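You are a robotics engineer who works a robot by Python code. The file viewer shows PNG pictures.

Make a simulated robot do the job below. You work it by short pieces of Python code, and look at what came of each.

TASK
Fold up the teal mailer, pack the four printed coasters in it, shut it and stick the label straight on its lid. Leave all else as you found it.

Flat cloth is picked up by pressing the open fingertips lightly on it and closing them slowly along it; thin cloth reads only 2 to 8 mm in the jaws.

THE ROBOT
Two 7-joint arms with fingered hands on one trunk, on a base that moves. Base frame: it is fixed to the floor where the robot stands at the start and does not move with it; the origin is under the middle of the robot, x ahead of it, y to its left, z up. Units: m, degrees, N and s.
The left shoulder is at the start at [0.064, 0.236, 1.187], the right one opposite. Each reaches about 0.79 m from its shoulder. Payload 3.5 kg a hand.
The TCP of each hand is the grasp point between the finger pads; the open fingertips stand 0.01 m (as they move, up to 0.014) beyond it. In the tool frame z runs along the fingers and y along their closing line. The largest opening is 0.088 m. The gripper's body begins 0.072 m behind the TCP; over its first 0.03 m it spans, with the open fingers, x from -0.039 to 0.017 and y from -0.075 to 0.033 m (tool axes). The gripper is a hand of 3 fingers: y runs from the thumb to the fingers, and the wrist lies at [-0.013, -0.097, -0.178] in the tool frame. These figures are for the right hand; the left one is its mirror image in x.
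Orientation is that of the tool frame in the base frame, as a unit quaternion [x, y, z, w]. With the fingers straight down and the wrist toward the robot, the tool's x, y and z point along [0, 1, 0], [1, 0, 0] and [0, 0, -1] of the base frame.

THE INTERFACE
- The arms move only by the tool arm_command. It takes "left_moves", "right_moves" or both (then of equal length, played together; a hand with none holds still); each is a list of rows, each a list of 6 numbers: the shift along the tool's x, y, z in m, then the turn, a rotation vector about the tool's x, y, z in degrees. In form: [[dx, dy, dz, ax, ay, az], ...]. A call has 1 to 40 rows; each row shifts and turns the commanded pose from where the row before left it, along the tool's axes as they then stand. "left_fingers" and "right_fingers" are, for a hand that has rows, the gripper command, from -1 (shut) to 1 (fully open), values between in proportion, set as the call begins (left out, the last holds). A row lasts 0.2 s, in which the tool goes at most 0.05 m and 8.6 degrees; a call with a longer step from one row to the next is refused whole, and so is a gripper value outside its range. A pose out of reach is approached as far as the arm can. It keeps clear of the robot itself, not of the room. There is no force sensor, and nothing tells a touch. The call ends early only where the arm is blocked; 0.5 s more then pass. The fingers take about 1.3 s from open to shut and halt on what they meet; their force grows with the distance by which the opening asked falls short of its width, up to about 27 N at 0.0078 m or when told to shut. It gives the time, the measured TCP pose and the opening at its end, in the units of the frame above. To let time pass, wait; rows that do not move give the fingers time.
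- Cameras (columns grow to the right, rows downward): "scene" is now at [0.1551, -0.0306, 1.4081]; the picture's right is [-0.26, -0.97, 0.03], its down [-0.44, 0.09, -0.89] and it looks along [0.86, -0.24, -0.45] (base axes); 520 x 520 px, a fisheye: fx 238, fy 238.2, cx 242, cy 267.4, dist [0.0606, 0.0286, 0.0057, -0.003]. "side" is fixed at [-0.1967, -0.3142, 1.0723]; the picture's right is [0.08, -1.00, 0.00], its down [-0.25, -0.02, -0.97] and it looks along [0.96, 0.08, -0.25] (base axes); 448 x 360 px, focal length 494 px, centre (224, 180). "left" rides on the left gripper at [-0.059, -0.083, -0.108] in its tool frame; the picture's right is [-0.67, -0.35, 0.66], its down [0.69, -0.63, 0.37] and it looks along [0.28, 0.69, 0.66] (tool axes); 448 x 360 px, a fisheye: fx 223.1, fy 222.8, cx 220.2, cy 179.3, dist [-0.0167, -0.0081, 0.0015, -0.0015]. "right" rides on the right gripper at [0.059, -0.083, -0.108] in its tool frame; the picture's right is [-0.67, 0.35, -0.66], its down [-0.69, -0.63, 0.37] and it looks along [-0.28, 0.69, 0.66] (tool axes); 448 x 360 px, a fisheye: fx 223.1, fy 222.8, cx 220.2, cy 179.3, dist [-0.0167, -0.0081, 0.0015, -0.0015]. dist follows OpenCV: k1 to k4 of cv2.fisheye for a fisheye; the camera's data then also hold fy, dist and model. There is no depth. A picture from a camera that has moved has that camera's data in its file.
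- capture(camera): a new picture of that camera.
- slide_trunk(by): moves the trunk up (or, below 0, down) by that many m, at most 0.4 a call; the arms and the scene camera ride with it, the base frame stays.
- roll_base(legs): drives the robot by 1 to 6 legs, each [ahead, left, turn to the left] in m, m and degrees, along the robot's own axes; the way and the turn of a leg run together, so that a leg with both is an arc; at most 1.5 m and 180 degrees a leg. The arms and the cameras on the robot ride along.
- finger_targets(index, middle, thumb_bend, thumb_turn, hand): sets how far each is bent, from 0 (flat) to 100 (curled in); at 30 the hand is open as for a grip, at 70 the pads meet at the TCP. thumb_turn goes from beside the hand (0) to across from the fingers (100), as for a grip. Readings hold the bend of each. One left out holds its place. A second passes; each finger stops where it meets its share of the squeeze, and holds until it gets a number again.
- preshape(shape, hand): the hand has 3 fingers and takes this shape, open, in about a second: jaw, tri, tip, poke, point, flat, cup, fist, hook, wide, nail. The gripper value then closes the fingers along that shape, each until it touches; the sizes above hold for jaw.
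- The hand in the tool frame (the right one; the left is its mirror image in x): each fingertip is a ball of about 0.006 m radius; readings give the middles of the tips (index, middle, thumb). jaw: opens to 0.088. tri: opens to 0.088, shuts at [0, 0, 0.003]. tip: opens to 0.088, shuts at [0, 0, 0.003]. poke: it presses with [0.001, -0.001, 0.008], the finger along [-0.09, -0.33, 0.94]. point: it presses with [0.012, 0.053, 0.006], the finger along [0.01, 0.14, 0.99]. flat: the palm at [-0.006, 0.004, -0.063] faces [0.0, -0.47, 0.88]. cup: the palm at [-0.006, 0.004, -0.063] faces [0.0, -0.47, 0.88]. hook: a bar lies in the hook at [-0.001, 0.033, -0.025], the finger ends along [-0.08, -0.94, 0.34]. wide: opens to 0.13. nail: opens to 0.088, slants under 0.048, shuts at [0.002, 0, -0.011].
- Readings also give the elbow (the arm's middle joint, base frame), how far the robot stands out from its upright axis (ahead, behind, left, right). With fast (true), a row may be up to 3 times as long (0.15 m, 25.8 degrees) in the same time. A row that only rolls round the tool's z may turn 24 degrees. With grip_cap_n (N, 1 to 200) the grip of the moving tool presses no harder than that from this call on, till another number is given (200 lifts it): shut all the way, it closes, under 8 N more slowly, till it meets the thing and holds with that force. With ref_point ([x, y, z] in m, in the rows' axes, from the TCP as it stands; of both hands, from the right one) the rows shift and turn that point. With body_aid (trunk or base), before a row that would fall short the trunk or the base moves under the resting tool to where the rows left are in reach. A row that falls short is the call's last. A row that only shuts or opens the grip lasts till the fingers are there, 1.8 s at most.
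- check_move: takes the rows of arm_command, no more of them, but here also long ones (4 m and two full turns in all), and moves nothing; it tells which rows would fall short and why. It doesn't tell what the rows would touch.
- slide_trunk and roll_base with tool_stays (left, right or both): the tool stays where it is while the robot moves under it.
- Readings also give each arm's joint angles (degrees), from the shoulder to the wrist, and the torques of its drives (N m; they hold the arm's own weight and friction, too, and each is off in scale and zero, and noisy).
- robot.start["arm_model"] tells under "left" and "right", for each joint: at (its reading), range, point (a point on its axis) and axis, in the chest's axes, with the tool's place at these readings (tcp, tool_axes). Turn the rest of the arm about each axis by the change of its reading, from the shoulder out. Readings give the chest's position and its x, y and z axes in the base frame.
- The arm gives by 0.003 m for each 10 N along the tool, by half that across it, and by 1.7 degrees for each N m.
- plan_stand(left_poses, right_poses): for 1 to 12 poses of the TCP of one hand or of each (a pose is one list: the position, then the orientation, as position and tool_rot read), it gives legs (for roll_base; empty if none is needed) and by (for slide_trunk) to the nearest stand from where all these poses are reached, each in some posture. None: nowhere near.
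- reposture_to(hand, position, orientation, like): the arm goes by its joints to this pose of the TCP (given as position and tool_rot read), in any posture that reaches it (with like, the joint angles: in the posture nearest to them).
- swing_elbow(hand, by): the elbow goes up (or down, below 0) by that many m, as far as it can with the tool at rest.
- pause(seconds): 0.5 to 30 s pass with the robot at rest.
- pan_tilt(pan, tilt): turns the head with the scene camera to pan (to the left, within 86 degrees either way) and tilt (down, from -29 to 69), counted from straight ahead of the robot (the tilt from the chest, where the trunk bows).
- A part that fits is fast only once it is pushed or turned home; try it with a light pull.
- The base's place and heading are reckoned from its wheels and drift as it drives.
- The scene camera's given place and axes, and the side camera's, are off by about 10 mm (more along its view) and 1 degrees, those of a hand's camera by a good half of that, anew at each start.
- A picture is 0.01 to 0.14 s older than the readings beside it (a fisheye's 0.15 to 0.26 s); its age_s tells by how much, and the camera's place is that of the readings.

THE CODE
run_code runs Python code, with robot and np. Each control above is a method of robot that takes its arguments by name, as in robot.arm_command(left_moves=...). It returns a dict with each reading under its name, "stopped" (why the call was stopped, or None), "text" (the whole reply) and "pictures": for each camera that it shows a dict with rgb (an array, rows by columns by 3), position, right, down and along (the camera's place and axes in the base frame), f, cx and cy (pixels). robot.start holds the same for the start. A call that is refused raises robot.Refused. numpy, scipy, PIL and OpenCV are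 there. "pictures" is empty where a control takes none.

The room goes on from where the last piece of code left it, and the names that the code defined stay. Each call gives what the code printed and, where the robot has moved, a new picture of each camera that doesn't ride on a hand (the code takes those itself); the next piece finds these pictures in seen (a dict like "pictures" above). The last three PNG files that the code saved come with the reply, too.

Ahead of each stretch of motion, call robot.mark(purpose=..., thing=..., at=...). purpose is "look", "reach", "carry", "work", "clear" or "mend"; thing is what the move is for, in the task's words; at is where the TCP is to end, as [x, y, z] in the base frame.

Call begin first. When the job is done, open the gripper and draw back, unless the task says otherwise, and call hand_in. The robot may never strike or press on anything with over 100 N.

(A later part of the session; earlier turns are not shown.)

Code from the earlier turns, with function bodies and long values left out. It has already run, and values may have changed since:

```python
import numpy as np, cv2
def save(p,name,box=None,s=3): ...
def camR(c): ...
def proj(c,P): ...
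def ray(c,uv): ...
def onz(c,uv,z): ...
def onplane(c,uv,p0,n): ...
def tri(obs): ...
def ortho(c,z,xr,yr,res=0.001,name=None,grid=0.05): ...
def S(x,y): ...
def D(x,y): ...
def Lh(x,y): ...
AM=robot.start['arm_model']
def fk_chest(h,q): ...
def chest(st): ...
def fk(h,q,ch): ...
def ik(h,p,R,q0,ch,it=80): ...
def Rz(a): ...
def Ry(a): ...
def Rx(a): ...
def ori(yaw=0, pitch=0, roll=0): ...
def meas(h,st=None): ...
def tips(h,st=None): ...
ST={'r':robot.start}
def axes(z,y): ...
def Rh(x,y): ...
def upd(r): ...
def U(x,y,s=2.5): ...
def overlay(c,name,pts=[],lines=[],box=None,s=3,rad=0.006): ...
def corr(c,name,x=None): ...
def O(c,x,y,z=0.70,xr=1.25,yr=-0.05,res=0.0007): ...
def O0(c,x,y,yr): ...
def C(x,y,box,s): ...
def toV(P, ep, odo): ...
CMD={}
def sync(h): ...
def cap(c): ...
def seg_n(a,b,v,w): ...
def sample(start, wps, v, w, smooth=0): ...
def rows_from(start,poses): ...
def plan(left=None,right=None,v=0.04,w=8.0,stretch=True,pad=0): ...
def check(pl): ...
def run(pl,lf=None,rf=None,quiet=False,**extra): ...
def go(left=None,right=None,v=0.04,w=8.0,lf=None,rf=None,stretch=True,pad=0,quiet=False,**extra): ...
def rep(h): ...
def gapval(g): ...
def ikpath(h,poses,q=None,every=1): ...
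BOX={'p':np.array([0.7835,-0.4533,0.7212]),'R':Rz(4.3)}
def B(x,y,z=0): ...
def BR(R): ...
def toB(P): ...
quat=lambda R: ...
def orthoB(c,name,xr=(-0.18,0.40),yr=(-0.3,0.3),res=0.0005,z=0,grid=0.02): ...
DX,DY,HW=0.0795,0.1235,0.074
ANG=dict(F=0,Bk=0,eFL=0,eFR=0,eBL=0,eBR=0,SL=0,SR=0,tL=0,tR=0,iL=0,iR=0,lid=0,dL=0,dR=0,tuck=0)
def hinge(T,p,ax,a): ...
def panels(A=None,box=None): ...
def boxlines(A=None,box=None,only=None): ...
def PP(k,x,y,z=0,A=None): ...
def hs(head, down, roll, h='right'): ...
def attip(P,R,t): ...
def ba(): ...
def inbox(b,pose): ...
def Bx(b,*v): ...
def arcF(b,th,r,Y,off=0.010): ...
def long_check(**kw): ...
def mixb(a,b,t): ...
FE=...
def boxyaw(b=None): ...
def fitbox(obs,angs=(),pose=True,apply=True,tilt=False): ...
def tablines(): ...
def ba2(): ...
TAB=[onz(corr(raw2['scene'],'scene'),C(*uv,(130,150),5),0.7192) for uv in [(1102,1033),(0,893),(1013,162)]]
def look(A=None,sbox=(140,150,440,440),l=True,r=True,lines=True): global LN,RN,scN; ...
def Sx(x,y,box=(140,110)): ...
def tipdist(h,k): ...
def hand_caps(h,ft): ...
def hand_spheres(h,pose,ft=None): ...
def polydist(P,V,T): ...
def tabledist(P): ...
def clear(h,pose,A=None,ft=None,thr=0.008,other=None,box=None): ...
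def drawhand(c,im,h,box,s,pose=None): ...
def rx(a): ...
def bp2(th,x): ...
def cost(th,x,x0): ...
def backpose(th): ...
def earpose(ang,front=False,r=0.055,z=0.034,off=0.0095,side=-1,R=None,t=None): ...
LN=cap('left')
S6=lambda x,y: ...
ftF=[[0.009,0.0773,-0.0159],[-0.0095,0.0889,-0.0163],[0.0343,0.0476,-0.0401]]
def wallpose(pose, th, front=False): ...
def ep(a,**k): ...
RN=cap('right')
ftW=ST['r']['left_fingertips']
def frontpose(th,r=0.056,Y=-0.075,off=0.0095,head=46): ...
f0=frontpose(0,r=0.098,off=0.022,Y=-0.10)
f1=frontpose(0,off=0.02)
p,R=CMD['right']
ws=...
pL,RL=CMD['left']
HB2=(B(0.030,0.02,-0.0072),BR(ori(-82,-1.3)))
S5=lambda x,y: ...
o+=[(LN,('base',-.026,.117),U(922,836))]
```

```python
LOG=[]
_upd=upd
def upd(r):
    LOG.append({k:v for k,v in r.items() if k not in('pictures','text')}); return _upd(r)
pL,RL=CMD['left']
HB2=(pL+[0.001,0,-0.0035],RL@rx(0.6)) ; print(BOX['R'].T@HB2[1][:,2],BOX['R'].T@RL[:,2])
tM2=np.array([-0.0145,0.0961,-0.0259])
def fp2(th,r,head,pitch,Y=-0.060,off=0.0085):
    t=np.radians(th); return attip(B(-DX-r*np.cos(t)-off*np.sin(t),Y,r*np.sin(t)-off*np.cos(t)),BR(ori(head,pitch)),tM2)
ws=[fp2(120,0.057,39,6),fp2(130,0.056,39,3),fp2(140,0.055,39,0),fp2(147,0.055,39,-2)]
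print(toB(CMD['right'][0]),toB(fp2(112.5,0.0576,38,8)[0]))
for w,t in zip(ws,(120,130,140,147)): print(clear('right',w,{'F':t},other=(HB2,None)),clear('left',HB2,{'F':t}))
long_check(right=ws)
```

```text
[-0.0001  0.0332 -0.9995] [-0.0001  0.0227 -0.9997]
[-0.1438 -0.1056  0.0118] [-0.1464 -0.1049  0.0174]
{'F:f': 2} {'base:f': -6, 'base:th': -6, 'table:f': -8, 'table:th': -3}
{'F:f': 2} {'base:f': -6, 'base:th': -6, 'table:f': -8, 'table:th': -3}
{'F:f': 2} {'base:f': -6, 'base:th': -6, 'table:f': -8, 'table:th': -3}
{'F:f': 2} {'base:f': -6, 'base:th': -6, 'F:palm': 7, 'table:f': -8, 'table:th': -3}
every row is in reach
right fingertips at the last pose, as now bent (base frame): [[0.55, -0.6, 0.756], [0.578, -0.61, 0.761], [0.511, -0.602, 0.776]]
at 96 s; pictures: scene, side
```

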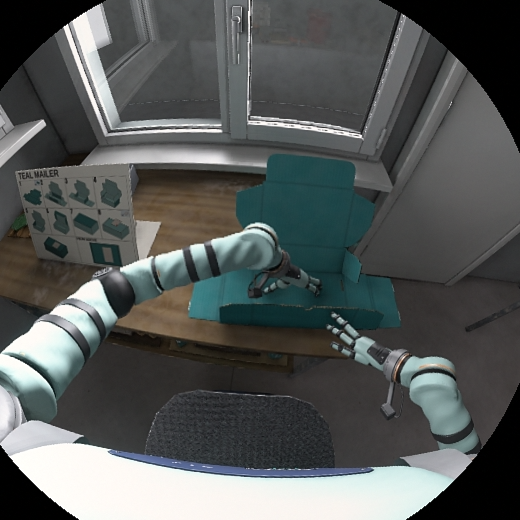

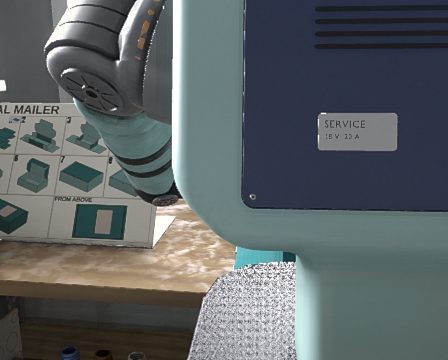

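```python
go(left=[HB2],pad=1)
dz=np.array([0.002,0,-0.005])
go(right=[(w[0]+dz,w[1]) for w in ws[:2]],v=0.007); rep('left'); print(ST['r']['right_fingertips'],ST['r']['right_joint torques'])
look({'F':130},sbox=(140,150,440,440),r=False)
```

```text
left t=96.4 p [ 0.6288 -0.5262  0.7193] err mm [ 3.1 -1.6  7.8] rot [-2.4 -0.5  1. ] gap 0.1221 bend [18.0, 19.0, 0.0, 100.0] q [64, 18, -59, 83, 84, -68, -6]
right t=97.4 p [ 0.4834 -0.658   0.7382] err mm [-1.4 -1.   3.5] rot [ 0.4 -0.9  0. ] gap 0.0806 bend [1.0, 1.0, 70.0, 0.0] q [-16, 43, -2, 143, 64, -72, 11]
left t=97.4 p [ 0.6287 -0.526   0.7196] err mm [ 3.  -1.4  8.1] rot [-2.4 -0.5  1. ] gap 0.1221 bend [18.0, 18.0, 0.0, 100.0] q [64, 18, -59, 83, 84, -68, -6]
[[0.0095, 0.0808, -0.0216], [-0.0074, 0.0881, -0.0165], [0.0324, 0.0483, -0.0403]] [0.61, 5.5, 2.92, 2.13, -0.34, 0.08, 0.13]
at 97 s; pictures: scene, side, a.png, b.png
```

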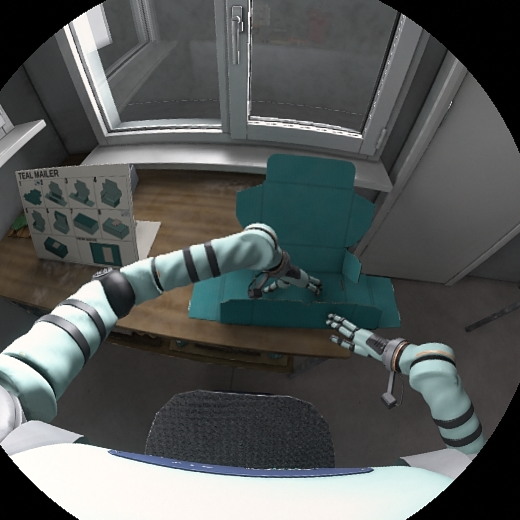

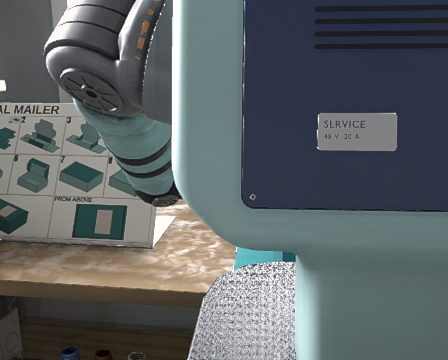

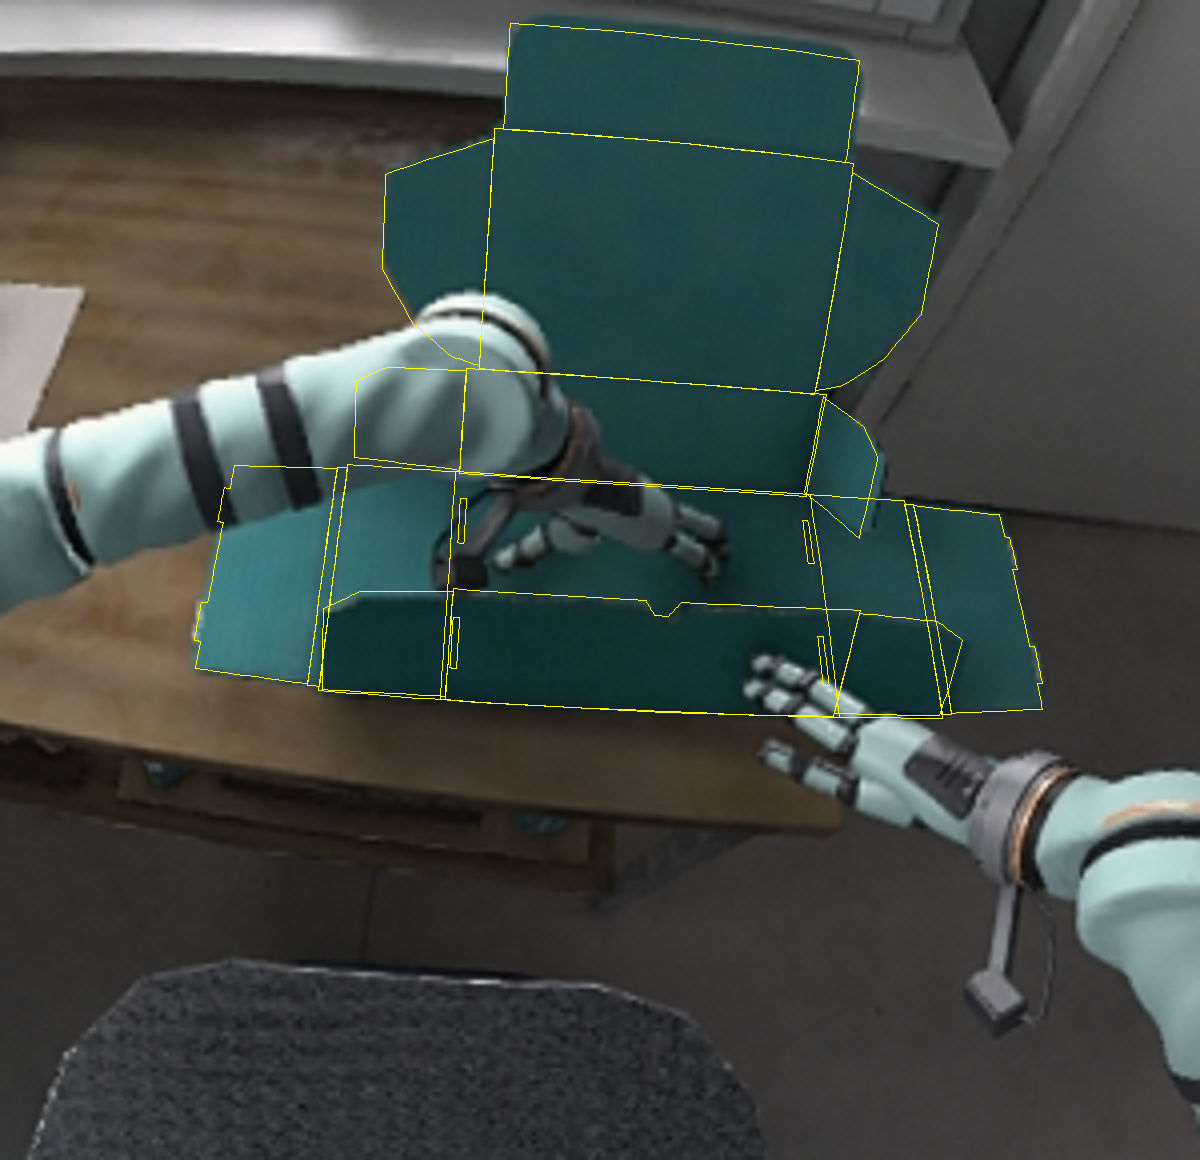

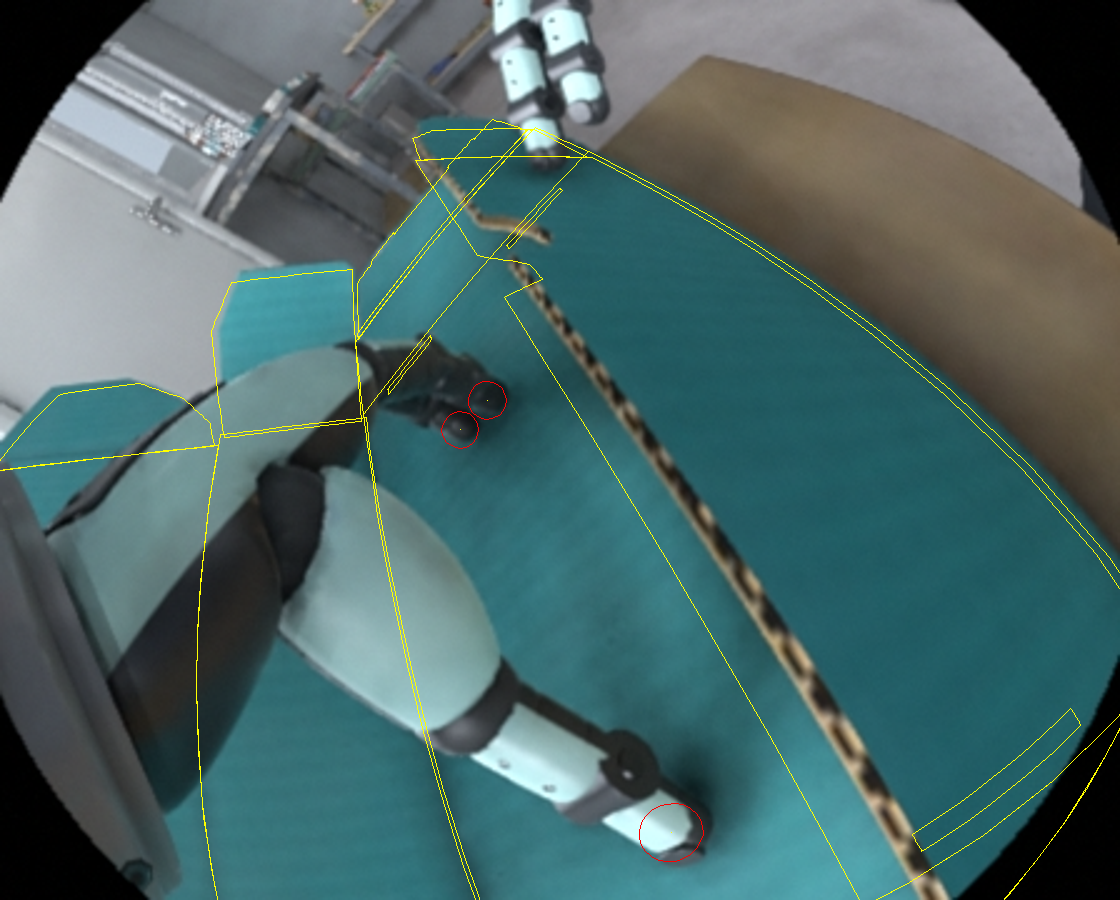

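```python
tM2=np.array([-0.0085,0.0885,-0.0165])
ws=[fp2(135,0.050,39,1),fp2(147,0.053,39,-2)]
go(right=[(w[0]+dz,w[1]) for w in ws],v=0.006,pad=5); rep('left'); print(ST['r']['right_fingertips'],ST['r']['right_joint torques'])
look({'F':145},sbox=(140,150,440,440),r=False)
```

```text
right t=99.7 p [ 0.5016 -0.6573  0.7439] err mm [-1.6  1.   4.1] rot [ 0.7 -1.8  1.2] gap 0.0806 bend [1.0, 0.0, 70.0, 0.0] q [-8, 47, -4, 142, 68, -80, 20]
left t=99.7 p [ 0.6278 -0.5273  0.7199] err mm [ 2.1 -2.7  8.4] rot [-2.8 -0.4  1.1] gap 0.1228 bend [18.0, 19.0, 0.0, 100.0] q [64, 18, -59, 83, 85, -68, -6]
[[0.0095, 0.0808, -0.0216], [-0.0074, 0.0906, -0.0181], [0.0324, 0.0483, -0.0403]] [2.33, 6.59, 3.97, 0.2, -1.83, -0.17, 0.52]
at 100 s; pictures: scene, side, a.png, b.png
```

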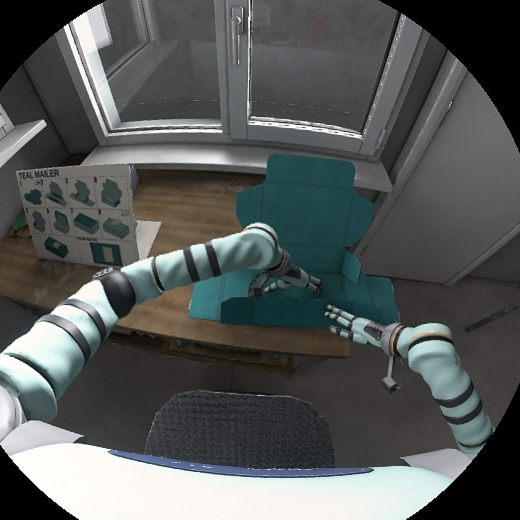

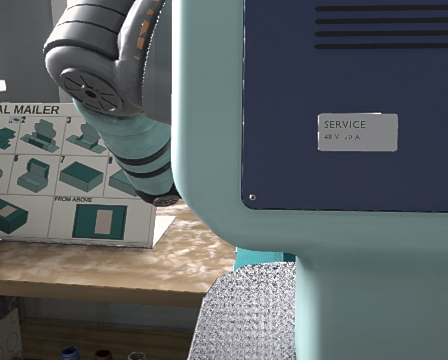

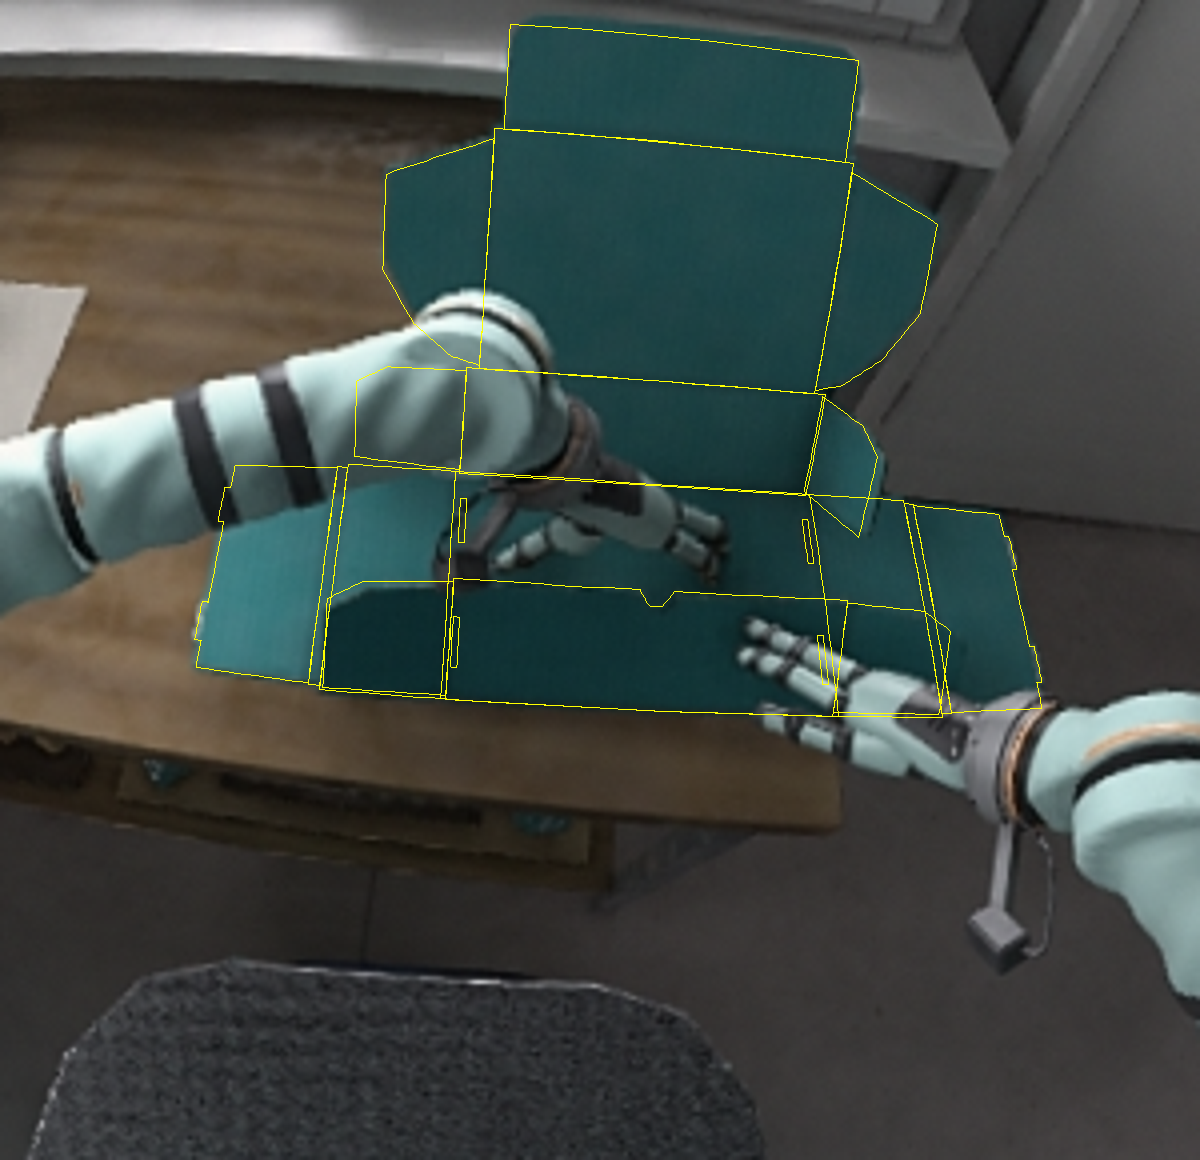

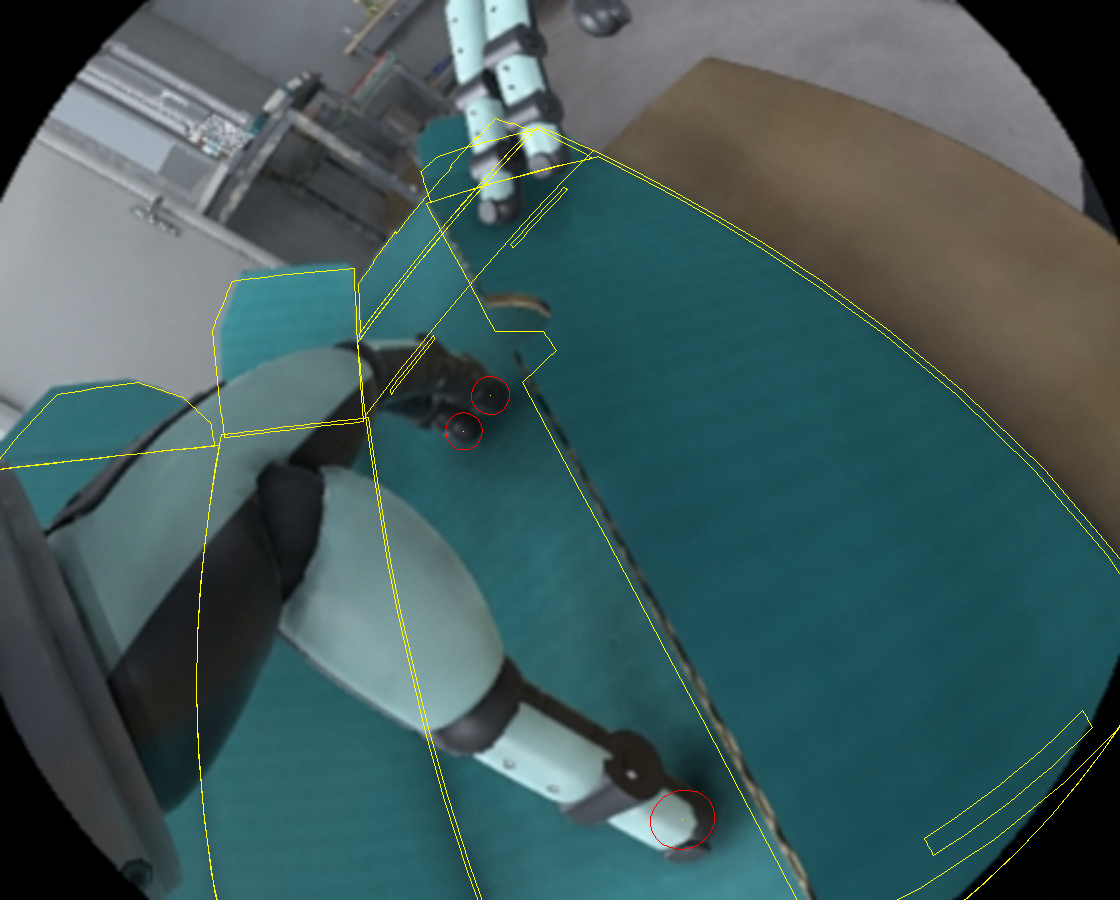

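```python
def fp3(th,Y,r,head,pitch,off=0.0085):
    t=np.radians(th); return attip(B(-DX-r*np.cos(t)-off*np.sin(t),Y,r*np.sin(t)-off*np.cos(t)),BR(ori(head,pitch)),tM2)
ws=[fp3(125,-0.06,0.05,40,3),fp3(100,-0.062,0.048,45,8),fp3(78,-0.07,0.046,50,12,0.012),fp3(66,-0.175,0.04,55,12,0.018)]
long_check(right=ws)
robot.mark(purpose='reach',thing='teal mailer ear',at=ws[-1][0].tolist())
pL,RL=CMD['left']
go(right=ws,left=[(pL+[0,0,0.002],RL)],v=0.02); ANG.update(F=75,eFL=-5,eFR=-5)
look(sbox=(140,150,440,440))
```

```text
every row is in reach
right fingertips at the last pose, as now bent (base frame): [[0.483, -0.721, 0.755], [0.504, -0.722, 0.755], [0.443, -0.736, 0.767]]
left t=102.1 p [ 0.6279 -0.5274  0.7204] err mm [ 2.2 -2.8  6.9] rot [-2.4 -0.2  0.8] gap 0.1229 bend [18.0, 19.0, 0.0, 100.0] q [64, 18, -59, 84, 85, -68, -5]
right t=102.1 p [ 0.4488 -0.7862  0.7189] err mm [1.  0.6 2. ] rot [-0.  -0.5  0.2] gap 0.0806 bend [1.0, 0.0, 70.0, 0.0] q [-33, 53, 18, 120, 120, -60, -57]
at 102 s; pictures: scene, side, a.png, b.png, c.png
```

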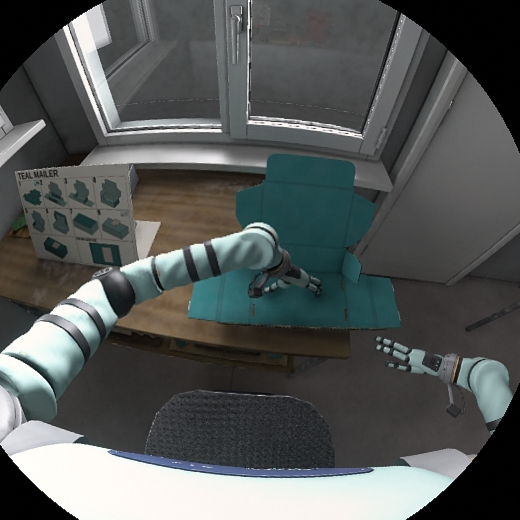

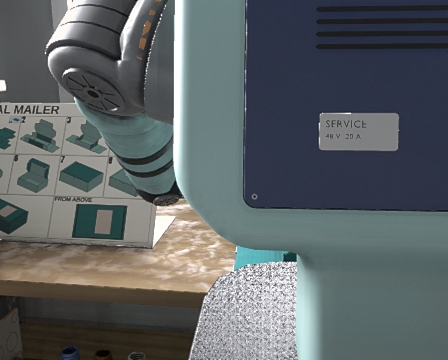

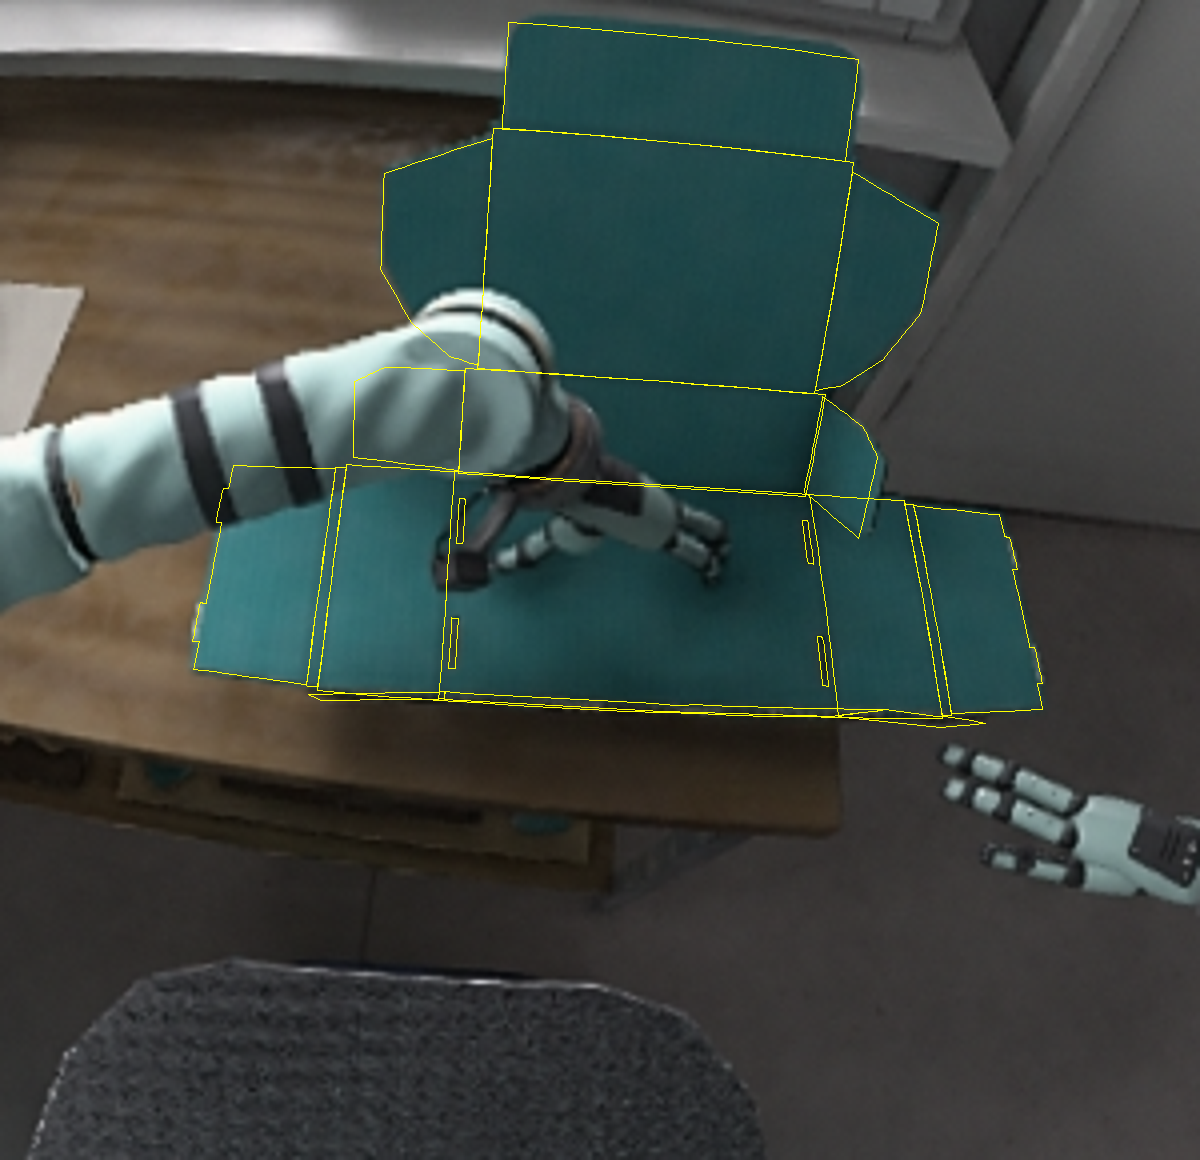

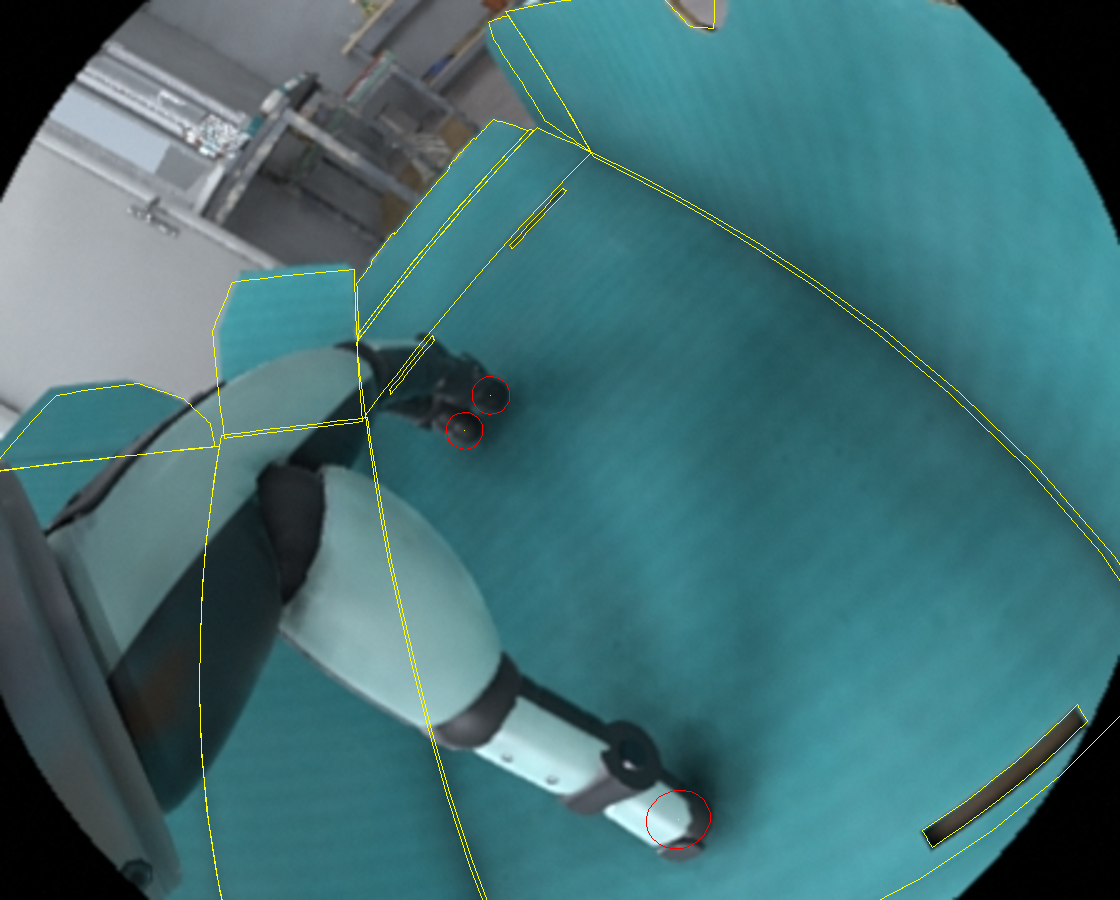

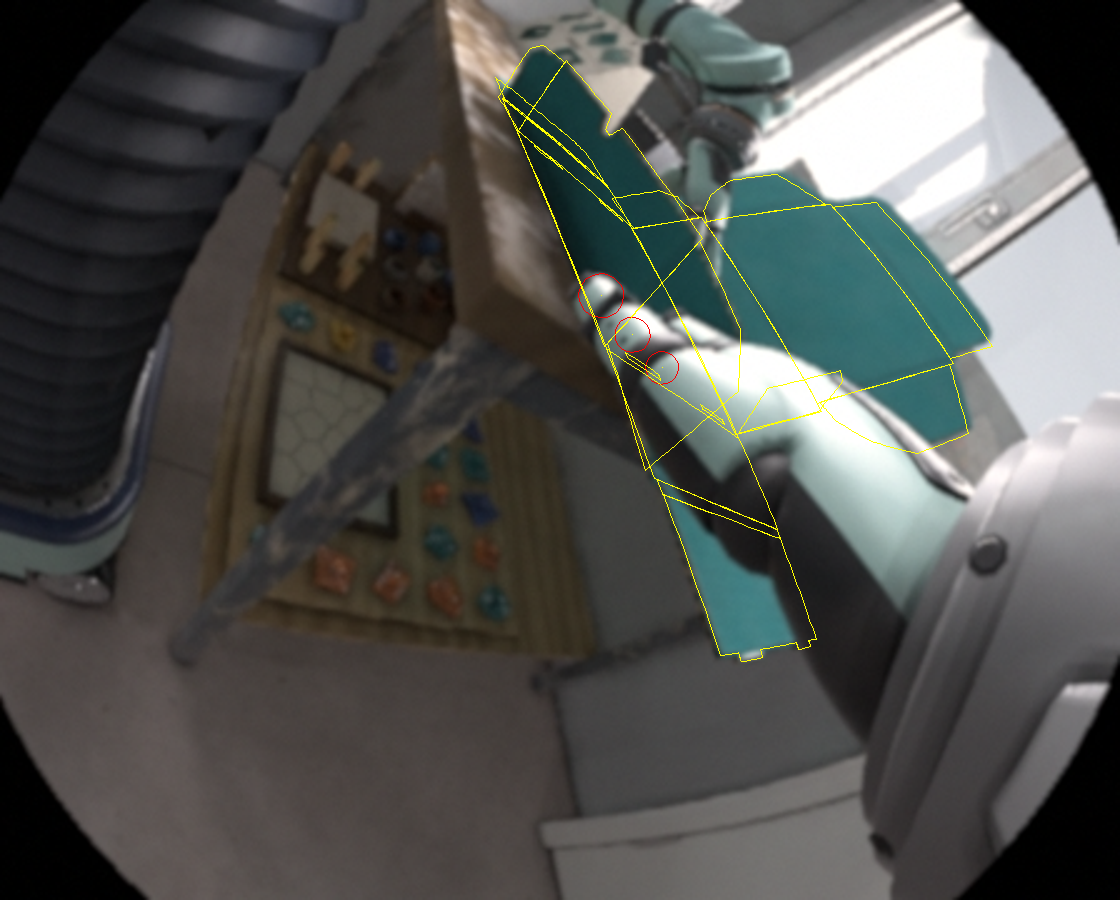

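```python
import inspect, time
print(ANG); print(BOX); print(FE if len(str(FE))<1500 else list(FE))
look()
print(ST['r'].keys())
```

```text
{'F': 75, 'Bk': np.float64(53.36611379456316), 'eFL': -5, 'eFR': -5, 'eBL': -9, 'eBR': np.float64(79.29434025981617), 'SL': 0, 'SR': 0, 'tL': 0, 'tR': 0, 'iL': 0, 'iR': 0, 'lid': np.float64(1.7938943218996197), 'dL': 0, 'dR': 0, 'tuck': 0}
{'p': array([ 0.6161, -0.5496,  0.7222]), 'R': array([[ 1.    ,  0.0062,  0.    ],
       [-0.0062,  1.    , -0.    ],
       [-0.    ,  0.    ,  1.    ]])}
{'sRn': ('base', -0.0425, -0.117), 'sRf': ('base', 0.0425, -0.117), 'sLn': ('base', -0.0425, 0.117), 'sLf': ('base', 0.0425, 0.117), 'bRn': ('base', -0.081, -0.121), 'bRf': ('base', 0.081, -0.121), 'bLn': ('base', -0.081, 0.121), 'bLf': ('base', 0.081, 0.121), 'notch': ('F', -0.1425, 0), 'FR': ('F', -0.1528, -0.1205), 'FL': ('F', -0.1528, 0.1205), 'eLn': ('eFL', -0.135, 0.1937), 'eRn': ('eFR', -0.135, -0.1937), 'eLf': ('eBL', 0.135, 0.1937), 'eRf': ('eBR', 0.135, -0.1937), 'iRn': ('iR', -0.073, -0.273), 'iRf': ('iR', 0.073, -0.273), 'iLn': ('iL', -0.073, 0.273), 'iLf': ('iL', 0.073, 0.273), 'tuL': ('tuck', 0.368, 0.107), 'tuR': ('tuck', 0.368, -0.107), 'liL': ('lid', 0.305, 0.11), 'liR': ('lid', 0.305, -0.11), 'hL': ('Bk', 0.1528, 0.1205), 'hR': ('Bk', 0.1528, -0.1205), 'dR1': ('dR', 0.274, -0.177), 'dL1': ('dL', 0.274, 0.177), 'dR0': ('dR', 0.214, -0.177), 'dL0': ('dL', 0.214, 0.177), 'eRfb': ('eBR', 0.082, -0.1937), 'eLfb': ('eBL', 0.082, 0.1937), 'eRnb': ('eFR', -0.082, -0.1937), 'eLnb': ('eFL', -0.082, 0.1937)}
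dict_keys(['stopped', 'text', 'time', 'left_position', 'left_tool_rot', 'left_finger_gap', 'left_shape', 'left_bend', 'left_fingertips', 'left_joint angles', 'left_joint torques', 'left_elbow', 'right_position', 'right_tool_rot', 'right_finger_gap', 'right_shape', 'right_bend', 'right_fingertips', 'right_joint angles', 'right_joint torques', 'right_elbow', "left joints allow a turn about the tool's z of", "right joints allow a turn about the tool's z of", 'trunk travel left (down, up)', 'robot x, y, heading', 'stands out', 'chest position', 'chest axes', 'head pan, tilt', 'pictures'])
at 102 s; pictures: a.png, b.png, c.png
```

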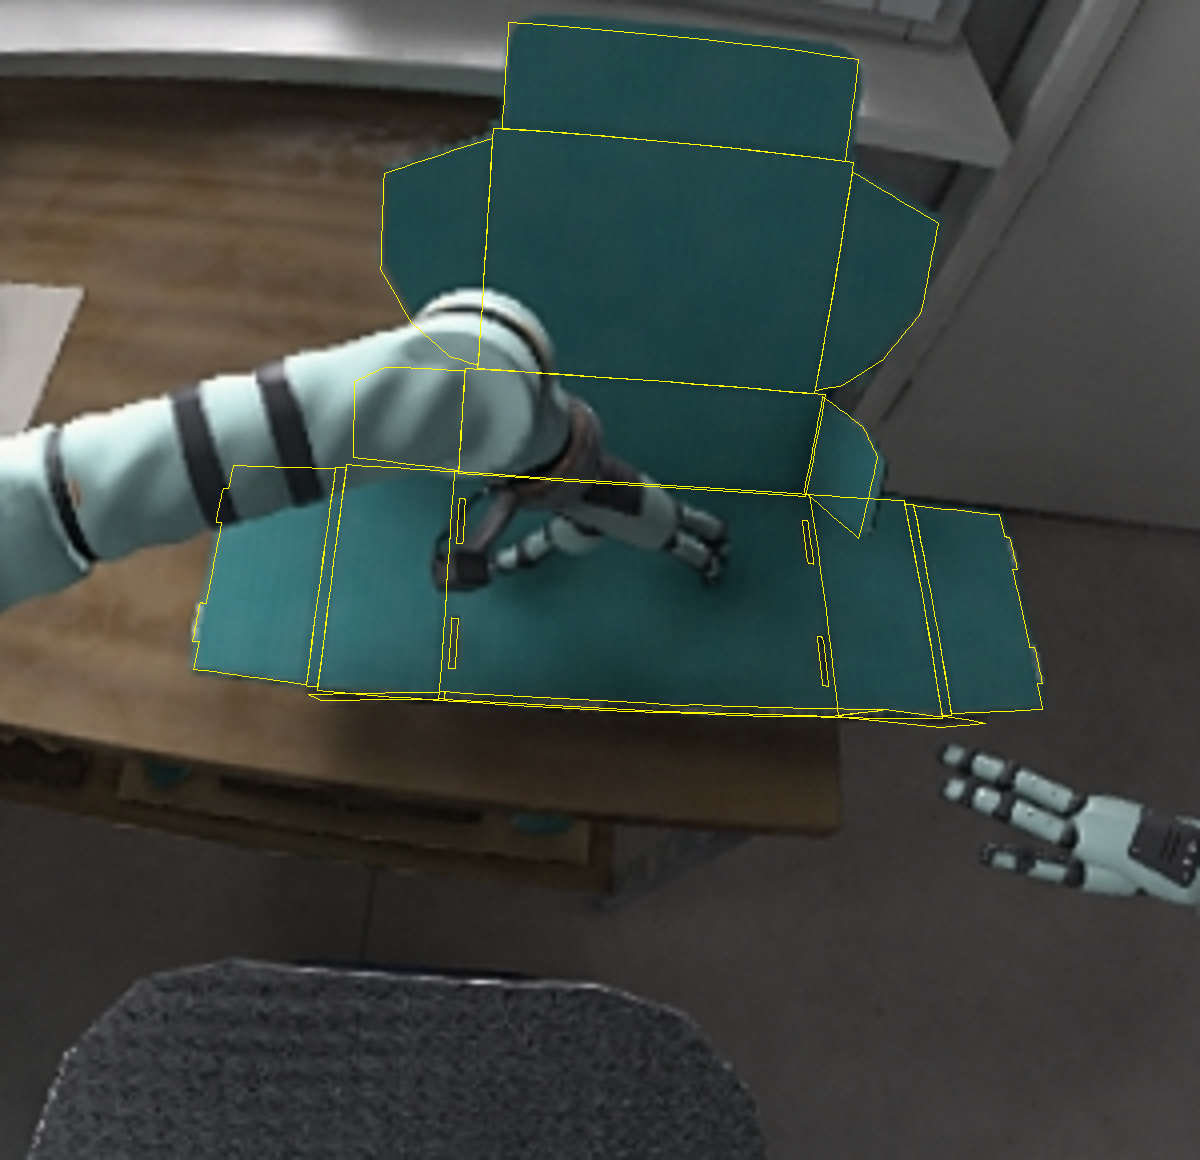

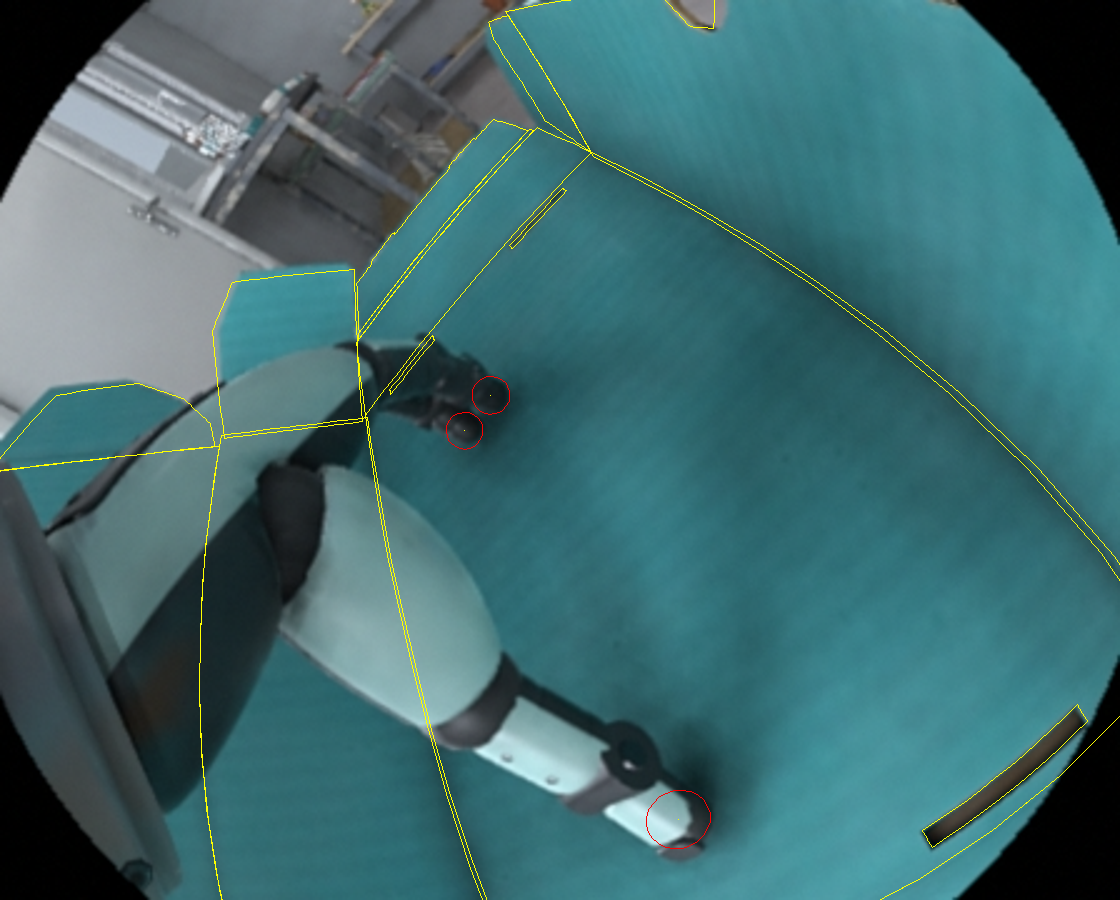

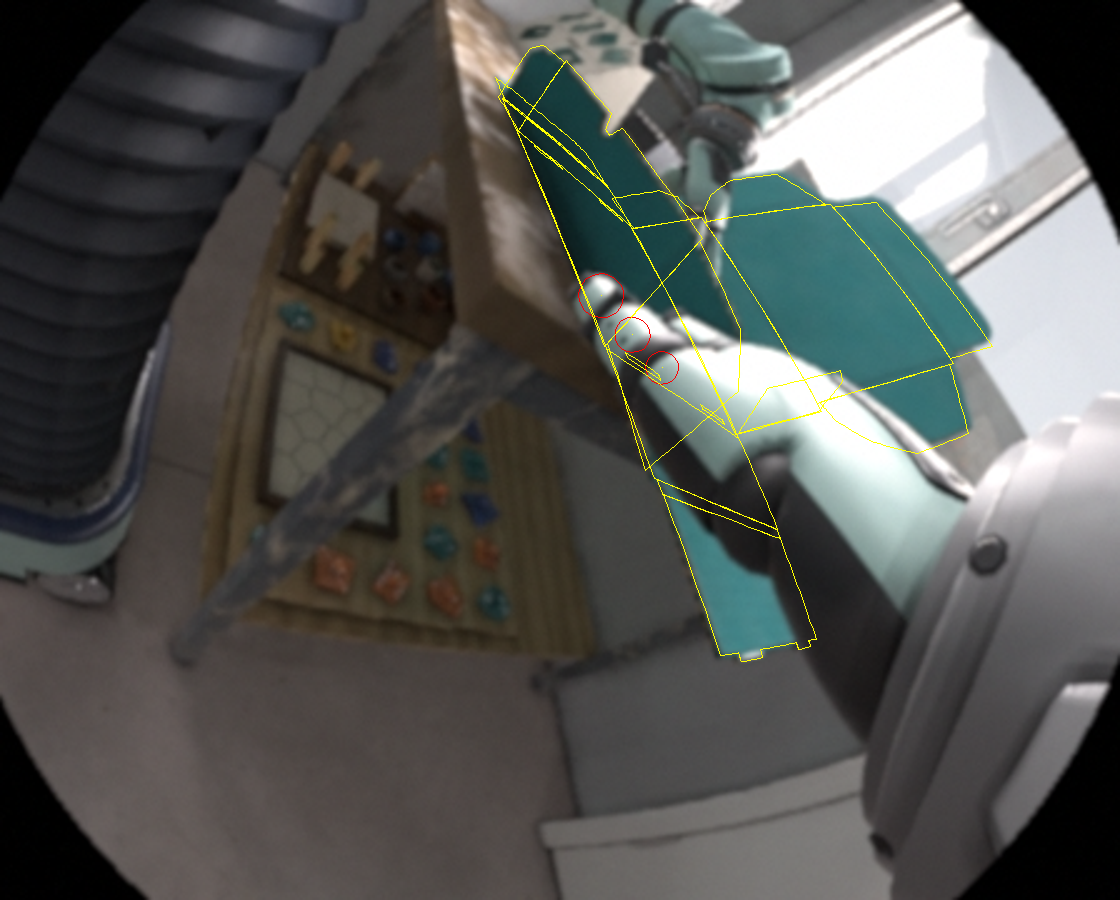

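```python
def earpt(k,e,th,r=0.055,hgt=0.028,off=0.009):
    A={k:e,('F' if k[1]=='F' else 'Bk'):th}; f=-1 if k[1]=='F' else 1; s=1 if k[2]=='L' else -1
    return PP(k,f*(DX+hgt),s*(0.1205+r),-off,A),A
print(toB(tips('right')))
keys=[(0,80,55,12),(30,88,60,15),(60,88,68,20),(90,82,80,26),(120,72,95,32),(140,66,105,36),(150,62,110,38)]
ps=[]
for e,th,hd,pt in keys:
    P,A=earpt('eFR',e,th)
    for roll in (0,):
        pose=attip(P,BR(ori(hd,pt,roll)),tM2)
        print(e,toB(P).round(3),clear('right',pose,A,ftF,0.006,other=(meas('left'),ftW)))
    ps.append(pose)
ikpath('right',ps)
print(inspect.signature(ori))
```

```text
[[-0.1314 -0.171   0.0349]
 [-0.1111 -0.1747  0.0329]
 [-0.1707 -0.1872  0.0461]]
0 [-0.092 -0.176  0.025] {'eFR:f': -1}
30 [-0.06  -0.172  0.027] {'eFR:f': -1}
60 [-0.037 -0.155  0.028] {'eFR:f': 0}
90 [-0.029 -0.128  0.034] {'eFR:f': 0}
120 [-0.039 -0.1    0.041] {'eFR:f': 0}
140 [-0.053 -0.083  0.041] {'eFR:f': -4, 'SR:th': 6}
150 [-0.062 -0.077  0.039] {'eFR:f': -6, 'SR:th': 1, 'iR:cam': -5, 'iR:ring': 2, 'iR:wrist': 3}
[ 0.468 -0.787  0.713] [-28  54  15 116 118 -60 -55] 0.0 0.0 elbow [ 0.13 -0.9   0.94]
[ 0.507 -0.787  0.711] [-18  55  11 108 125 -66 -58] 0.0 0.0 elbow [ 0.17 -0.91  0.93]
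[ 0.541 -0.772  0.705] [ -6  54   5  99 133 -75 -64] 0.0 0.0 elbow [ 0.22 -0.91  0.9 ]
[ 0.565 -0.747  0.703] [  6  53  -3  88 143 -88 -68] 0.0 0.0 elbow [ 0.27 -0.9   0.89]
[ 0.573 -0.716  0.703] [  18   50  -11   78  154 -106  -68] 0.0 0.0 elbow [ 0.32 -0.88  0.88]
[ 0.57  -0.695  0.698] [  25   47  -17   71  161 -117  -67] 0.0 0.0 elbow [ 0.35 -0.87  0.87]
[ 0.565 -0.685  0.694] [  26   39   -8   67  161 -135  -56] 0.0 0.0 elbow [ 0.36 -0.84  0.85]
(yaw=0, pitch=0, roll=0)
at 102 s; pictures: none, as the robot has not moved
```

```python
print(AM['right']['range'],AM['left']['range'])
for keys in ([(0,80,55,12),(30,88,58,6),(60,88,66,0),(90,82,78,-6),(120,72,92,-12),(140,66,102,-15),(150,62,106,-16)],):
  for roll in (0,-12,12):
    ps=[];print('roll',roll)
    for i,(e,th,hd,pt) in enumerate(keys):
        P,A=earpt('eFR',e,th)
        pose=attip(P,BR(ori(hd,pt,roll*i/6)),tM2)
        print(e,toB(P).round(3),clear('right',pose,A,ftF,0.006,other=(meas('left'),ftW)))
        ps.append(pose)
    ikpath('right',ps)
```

```text
[[-66.0, 170.0], [-23.0, 147.0], [-147.0, 147.0], [2.0, 144.0], [-164.0, 164.0], [-164.0, 164.0], [-172.0, 172.0]] [[-66.0, 170.0], [-23.0, 147.0], [-147.0, 147.0], [2.0, 144.0], [-164.0, 164.0], [-164.0, 164.0], [-172.0, 172.0]]
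roll 0
0 [-0.092 -0.176  0.025] {'eFR:f': -1}
30 [-0.06  -0.172  0.027] {'eFR:f': -1}
60 [-0.037 -0.155  0.028] {'eFR:f': 0}
90 [-0.029 -0.128  0.034] {'eFR:f': 0}
120 [-0.039 -0.1    0.041] {'eFR:f': 0}
140 [-0.053 -0.083  0.041] {'eFR:f': 0}
150 [-0.062 -0.077  0.039] {'eFR:f': -2}
[ 0.468 -0.787  0.713] [-28  54  15 116 118 -60 -55] 0.0 0.0 elbow [ 0.13 -0.9   0.94]
[ 0.502 -0.79   0.724] [-20  62  10 116 114 -61 -45] 0.0 0.0 elbow [ 0.17 -0.93  0.96]
[ 0.534 -0.781  0.734] [ -7  70   1 113 114 -67 -39] 0.0 0.0 elbow [ 0.23 -0.95  0.97]
[ 0.559 -0.763  0.749] [  9  74 -10 112 116 -76 -37] 0.0 0.0 elbow [ 0.29 -0.95  0.98]
[ 0.57  -0.739  0.766] [ 23  74 -21 114 118 -87 -35] 0.0 0.0 elbow [ 0.34 -0.94  0.99]
[ 0.572 -0.722  0.77 ] [ 30  72 -26 115 118 -93 -35] 0.0 0.0 elbow [ 0.36 -0.93  0.98]
[ 0.569 -0.715  0.77 ] [ 32  72 -28 116 118 -95 -36] 0.0 0.0 elbow [ 0.37 -0.93  0.98]
roll -12
0 [-0.092 -0.176  0.025] {'eFR:f': -1}
30 [-0.06  -0.172  0.027] {'eFR:f': -1}
60 [-0.037 -0.155  0.028] {'eFR:f': 0}
90 [-0.029 -0.128  0.034] {'eFR:f': 0}
120 [-0.039 -0.1    0.041] {'eFR:f': 0}
140 [-0.053 -0.083  0.041] {'eFR:f': 0}
150 [-0.062 -0.077  0.039] {'eFR:f': -2}
[ 0.468 -0.787  0.713] [-28  54  15 116 118 -60 -55] 0.0 0.0 elbow [ 0.13 -0.9   0.94]
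[ 0.503 -0.79   0.724] [-21  62  11 117 112 -60 -45] 0.0 0.0 elbow [ 0.17 -0.93  0.96]
[ 0.535 -0.782  0.733] [-10  68   3 116 110 -64 -41] 0.0 0.0 elbow [ 0.22 -0.94  0.97]
[ 0.561 -0.764  0.748] [  4  73  -7 115 110 -72 -39] 0.0 0.0 elbow [ 0.28 -0.95  0.98]
[ 0.573 -0.739  0.765] [ 16  74 -15 118 111 -80 -40] 0.0 0.0 elbow [ 0.32 -0.94  0.98]
[ 0.575 -0.722  0.769] [ 22  73 -19 120 110 -85 -43] 0.0 0.0 elbow [ 0.33 -0.94  0.98]
[ 0.573 -0.714  0.769] [ 21  72 -20 122 108 -85 -46] 0.0 0.0 elbow [ 0.33 -0.94  0.98]
roll 12
0 [-0.092 -0.176  0.025] {'eFR:f': -1}
30 [-0.06  -0.172  0.027] {'eFR:f': -1}
60 [-0.037 -0.155  0.028] {'eFR:f': 0}
90 [-0.029 -0.128  0.034] {'eFR:f': 0}
120 [-0.039 -0.1    0.041] {'eFR:f': 0}
140 [-0.053 -0.083  0.041] {'eFR:f': 0}
150 [-0.062 -0.077  0.039] {'eFR:f': -1}
[ 0.468 -0.787  0.713] [-28  54  15 116 118 -60 -55] 0.0 0.0 elbow [ 0.13 -0.9   0.94]
[ 0.502 -0.789  0.724] [-19  63  10 115 117 -62 -44] 0.0 0.0 elbow [ 0.18 -0.93  0.96]
[ 0.533 -0.781  0.735] [ -5  71  -1 111 119 -69 -38] 0.0 0.0 elbow [ 0.24 -0.95  0.97]
[ 0.557 -0.763  0.75 ] [ 13  74 -14 109 122 -81 -34] 0.0 0.0 elbow [ 0.31 -0.95  0.98]
[ 0.568 -0.739  0.767] [ 29  73 -26 109 125 -94 -29] 0.0 0.0 elbow [ 0.36 -0.93  0.99]
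[ 0.569 -0.722  0.772] [  38   71  -33  109  127 -102  -27] 0.0 0.0 elbow [ 0.39 -0.92  0.99]
[ 0.566 -0.715  0.772] [  41   70  -36  109  128 -105  -26] 0.0 0.0 elbow [ 0.4  -0.92  0.99]
at 102 s; pictures: none, as the robot has not moved
```

```python
ps=[]
es=np.arange(0,151,10.); K=np.array(keys,float)
for e in es:
    th,hd,pt=[np.interp(e,K[:,0],K[:,i]) for i in (1,2,3)]
    P,A=earpt('eFR',e,th)
    ps.append(attip(P+[0,0,-0.001],BR(ori(hd,pt)),tM2))
earFR_ps=ps
robot.mark(purpose='work',thing='front right ear of the teal mailer',at=[float(x) for x in ps[-1][0]])
go(right=ps,v=0.014,w=6)
look({'F':62,'eFR':150})
```

```text
right t=105.7 p [ 0.5703 -0.7154  0.7703] err mm [ 1.2 -0.9  1.1] rot [ 0.  -0.1  0. ] gap 0.0002 bend [0.0, 0.0, 70.0, 0.0] q [31, 72, -27, 117, 118, -96, -35]
at 106 s; pictures: scene, side, a.png, b.png, c.png
```

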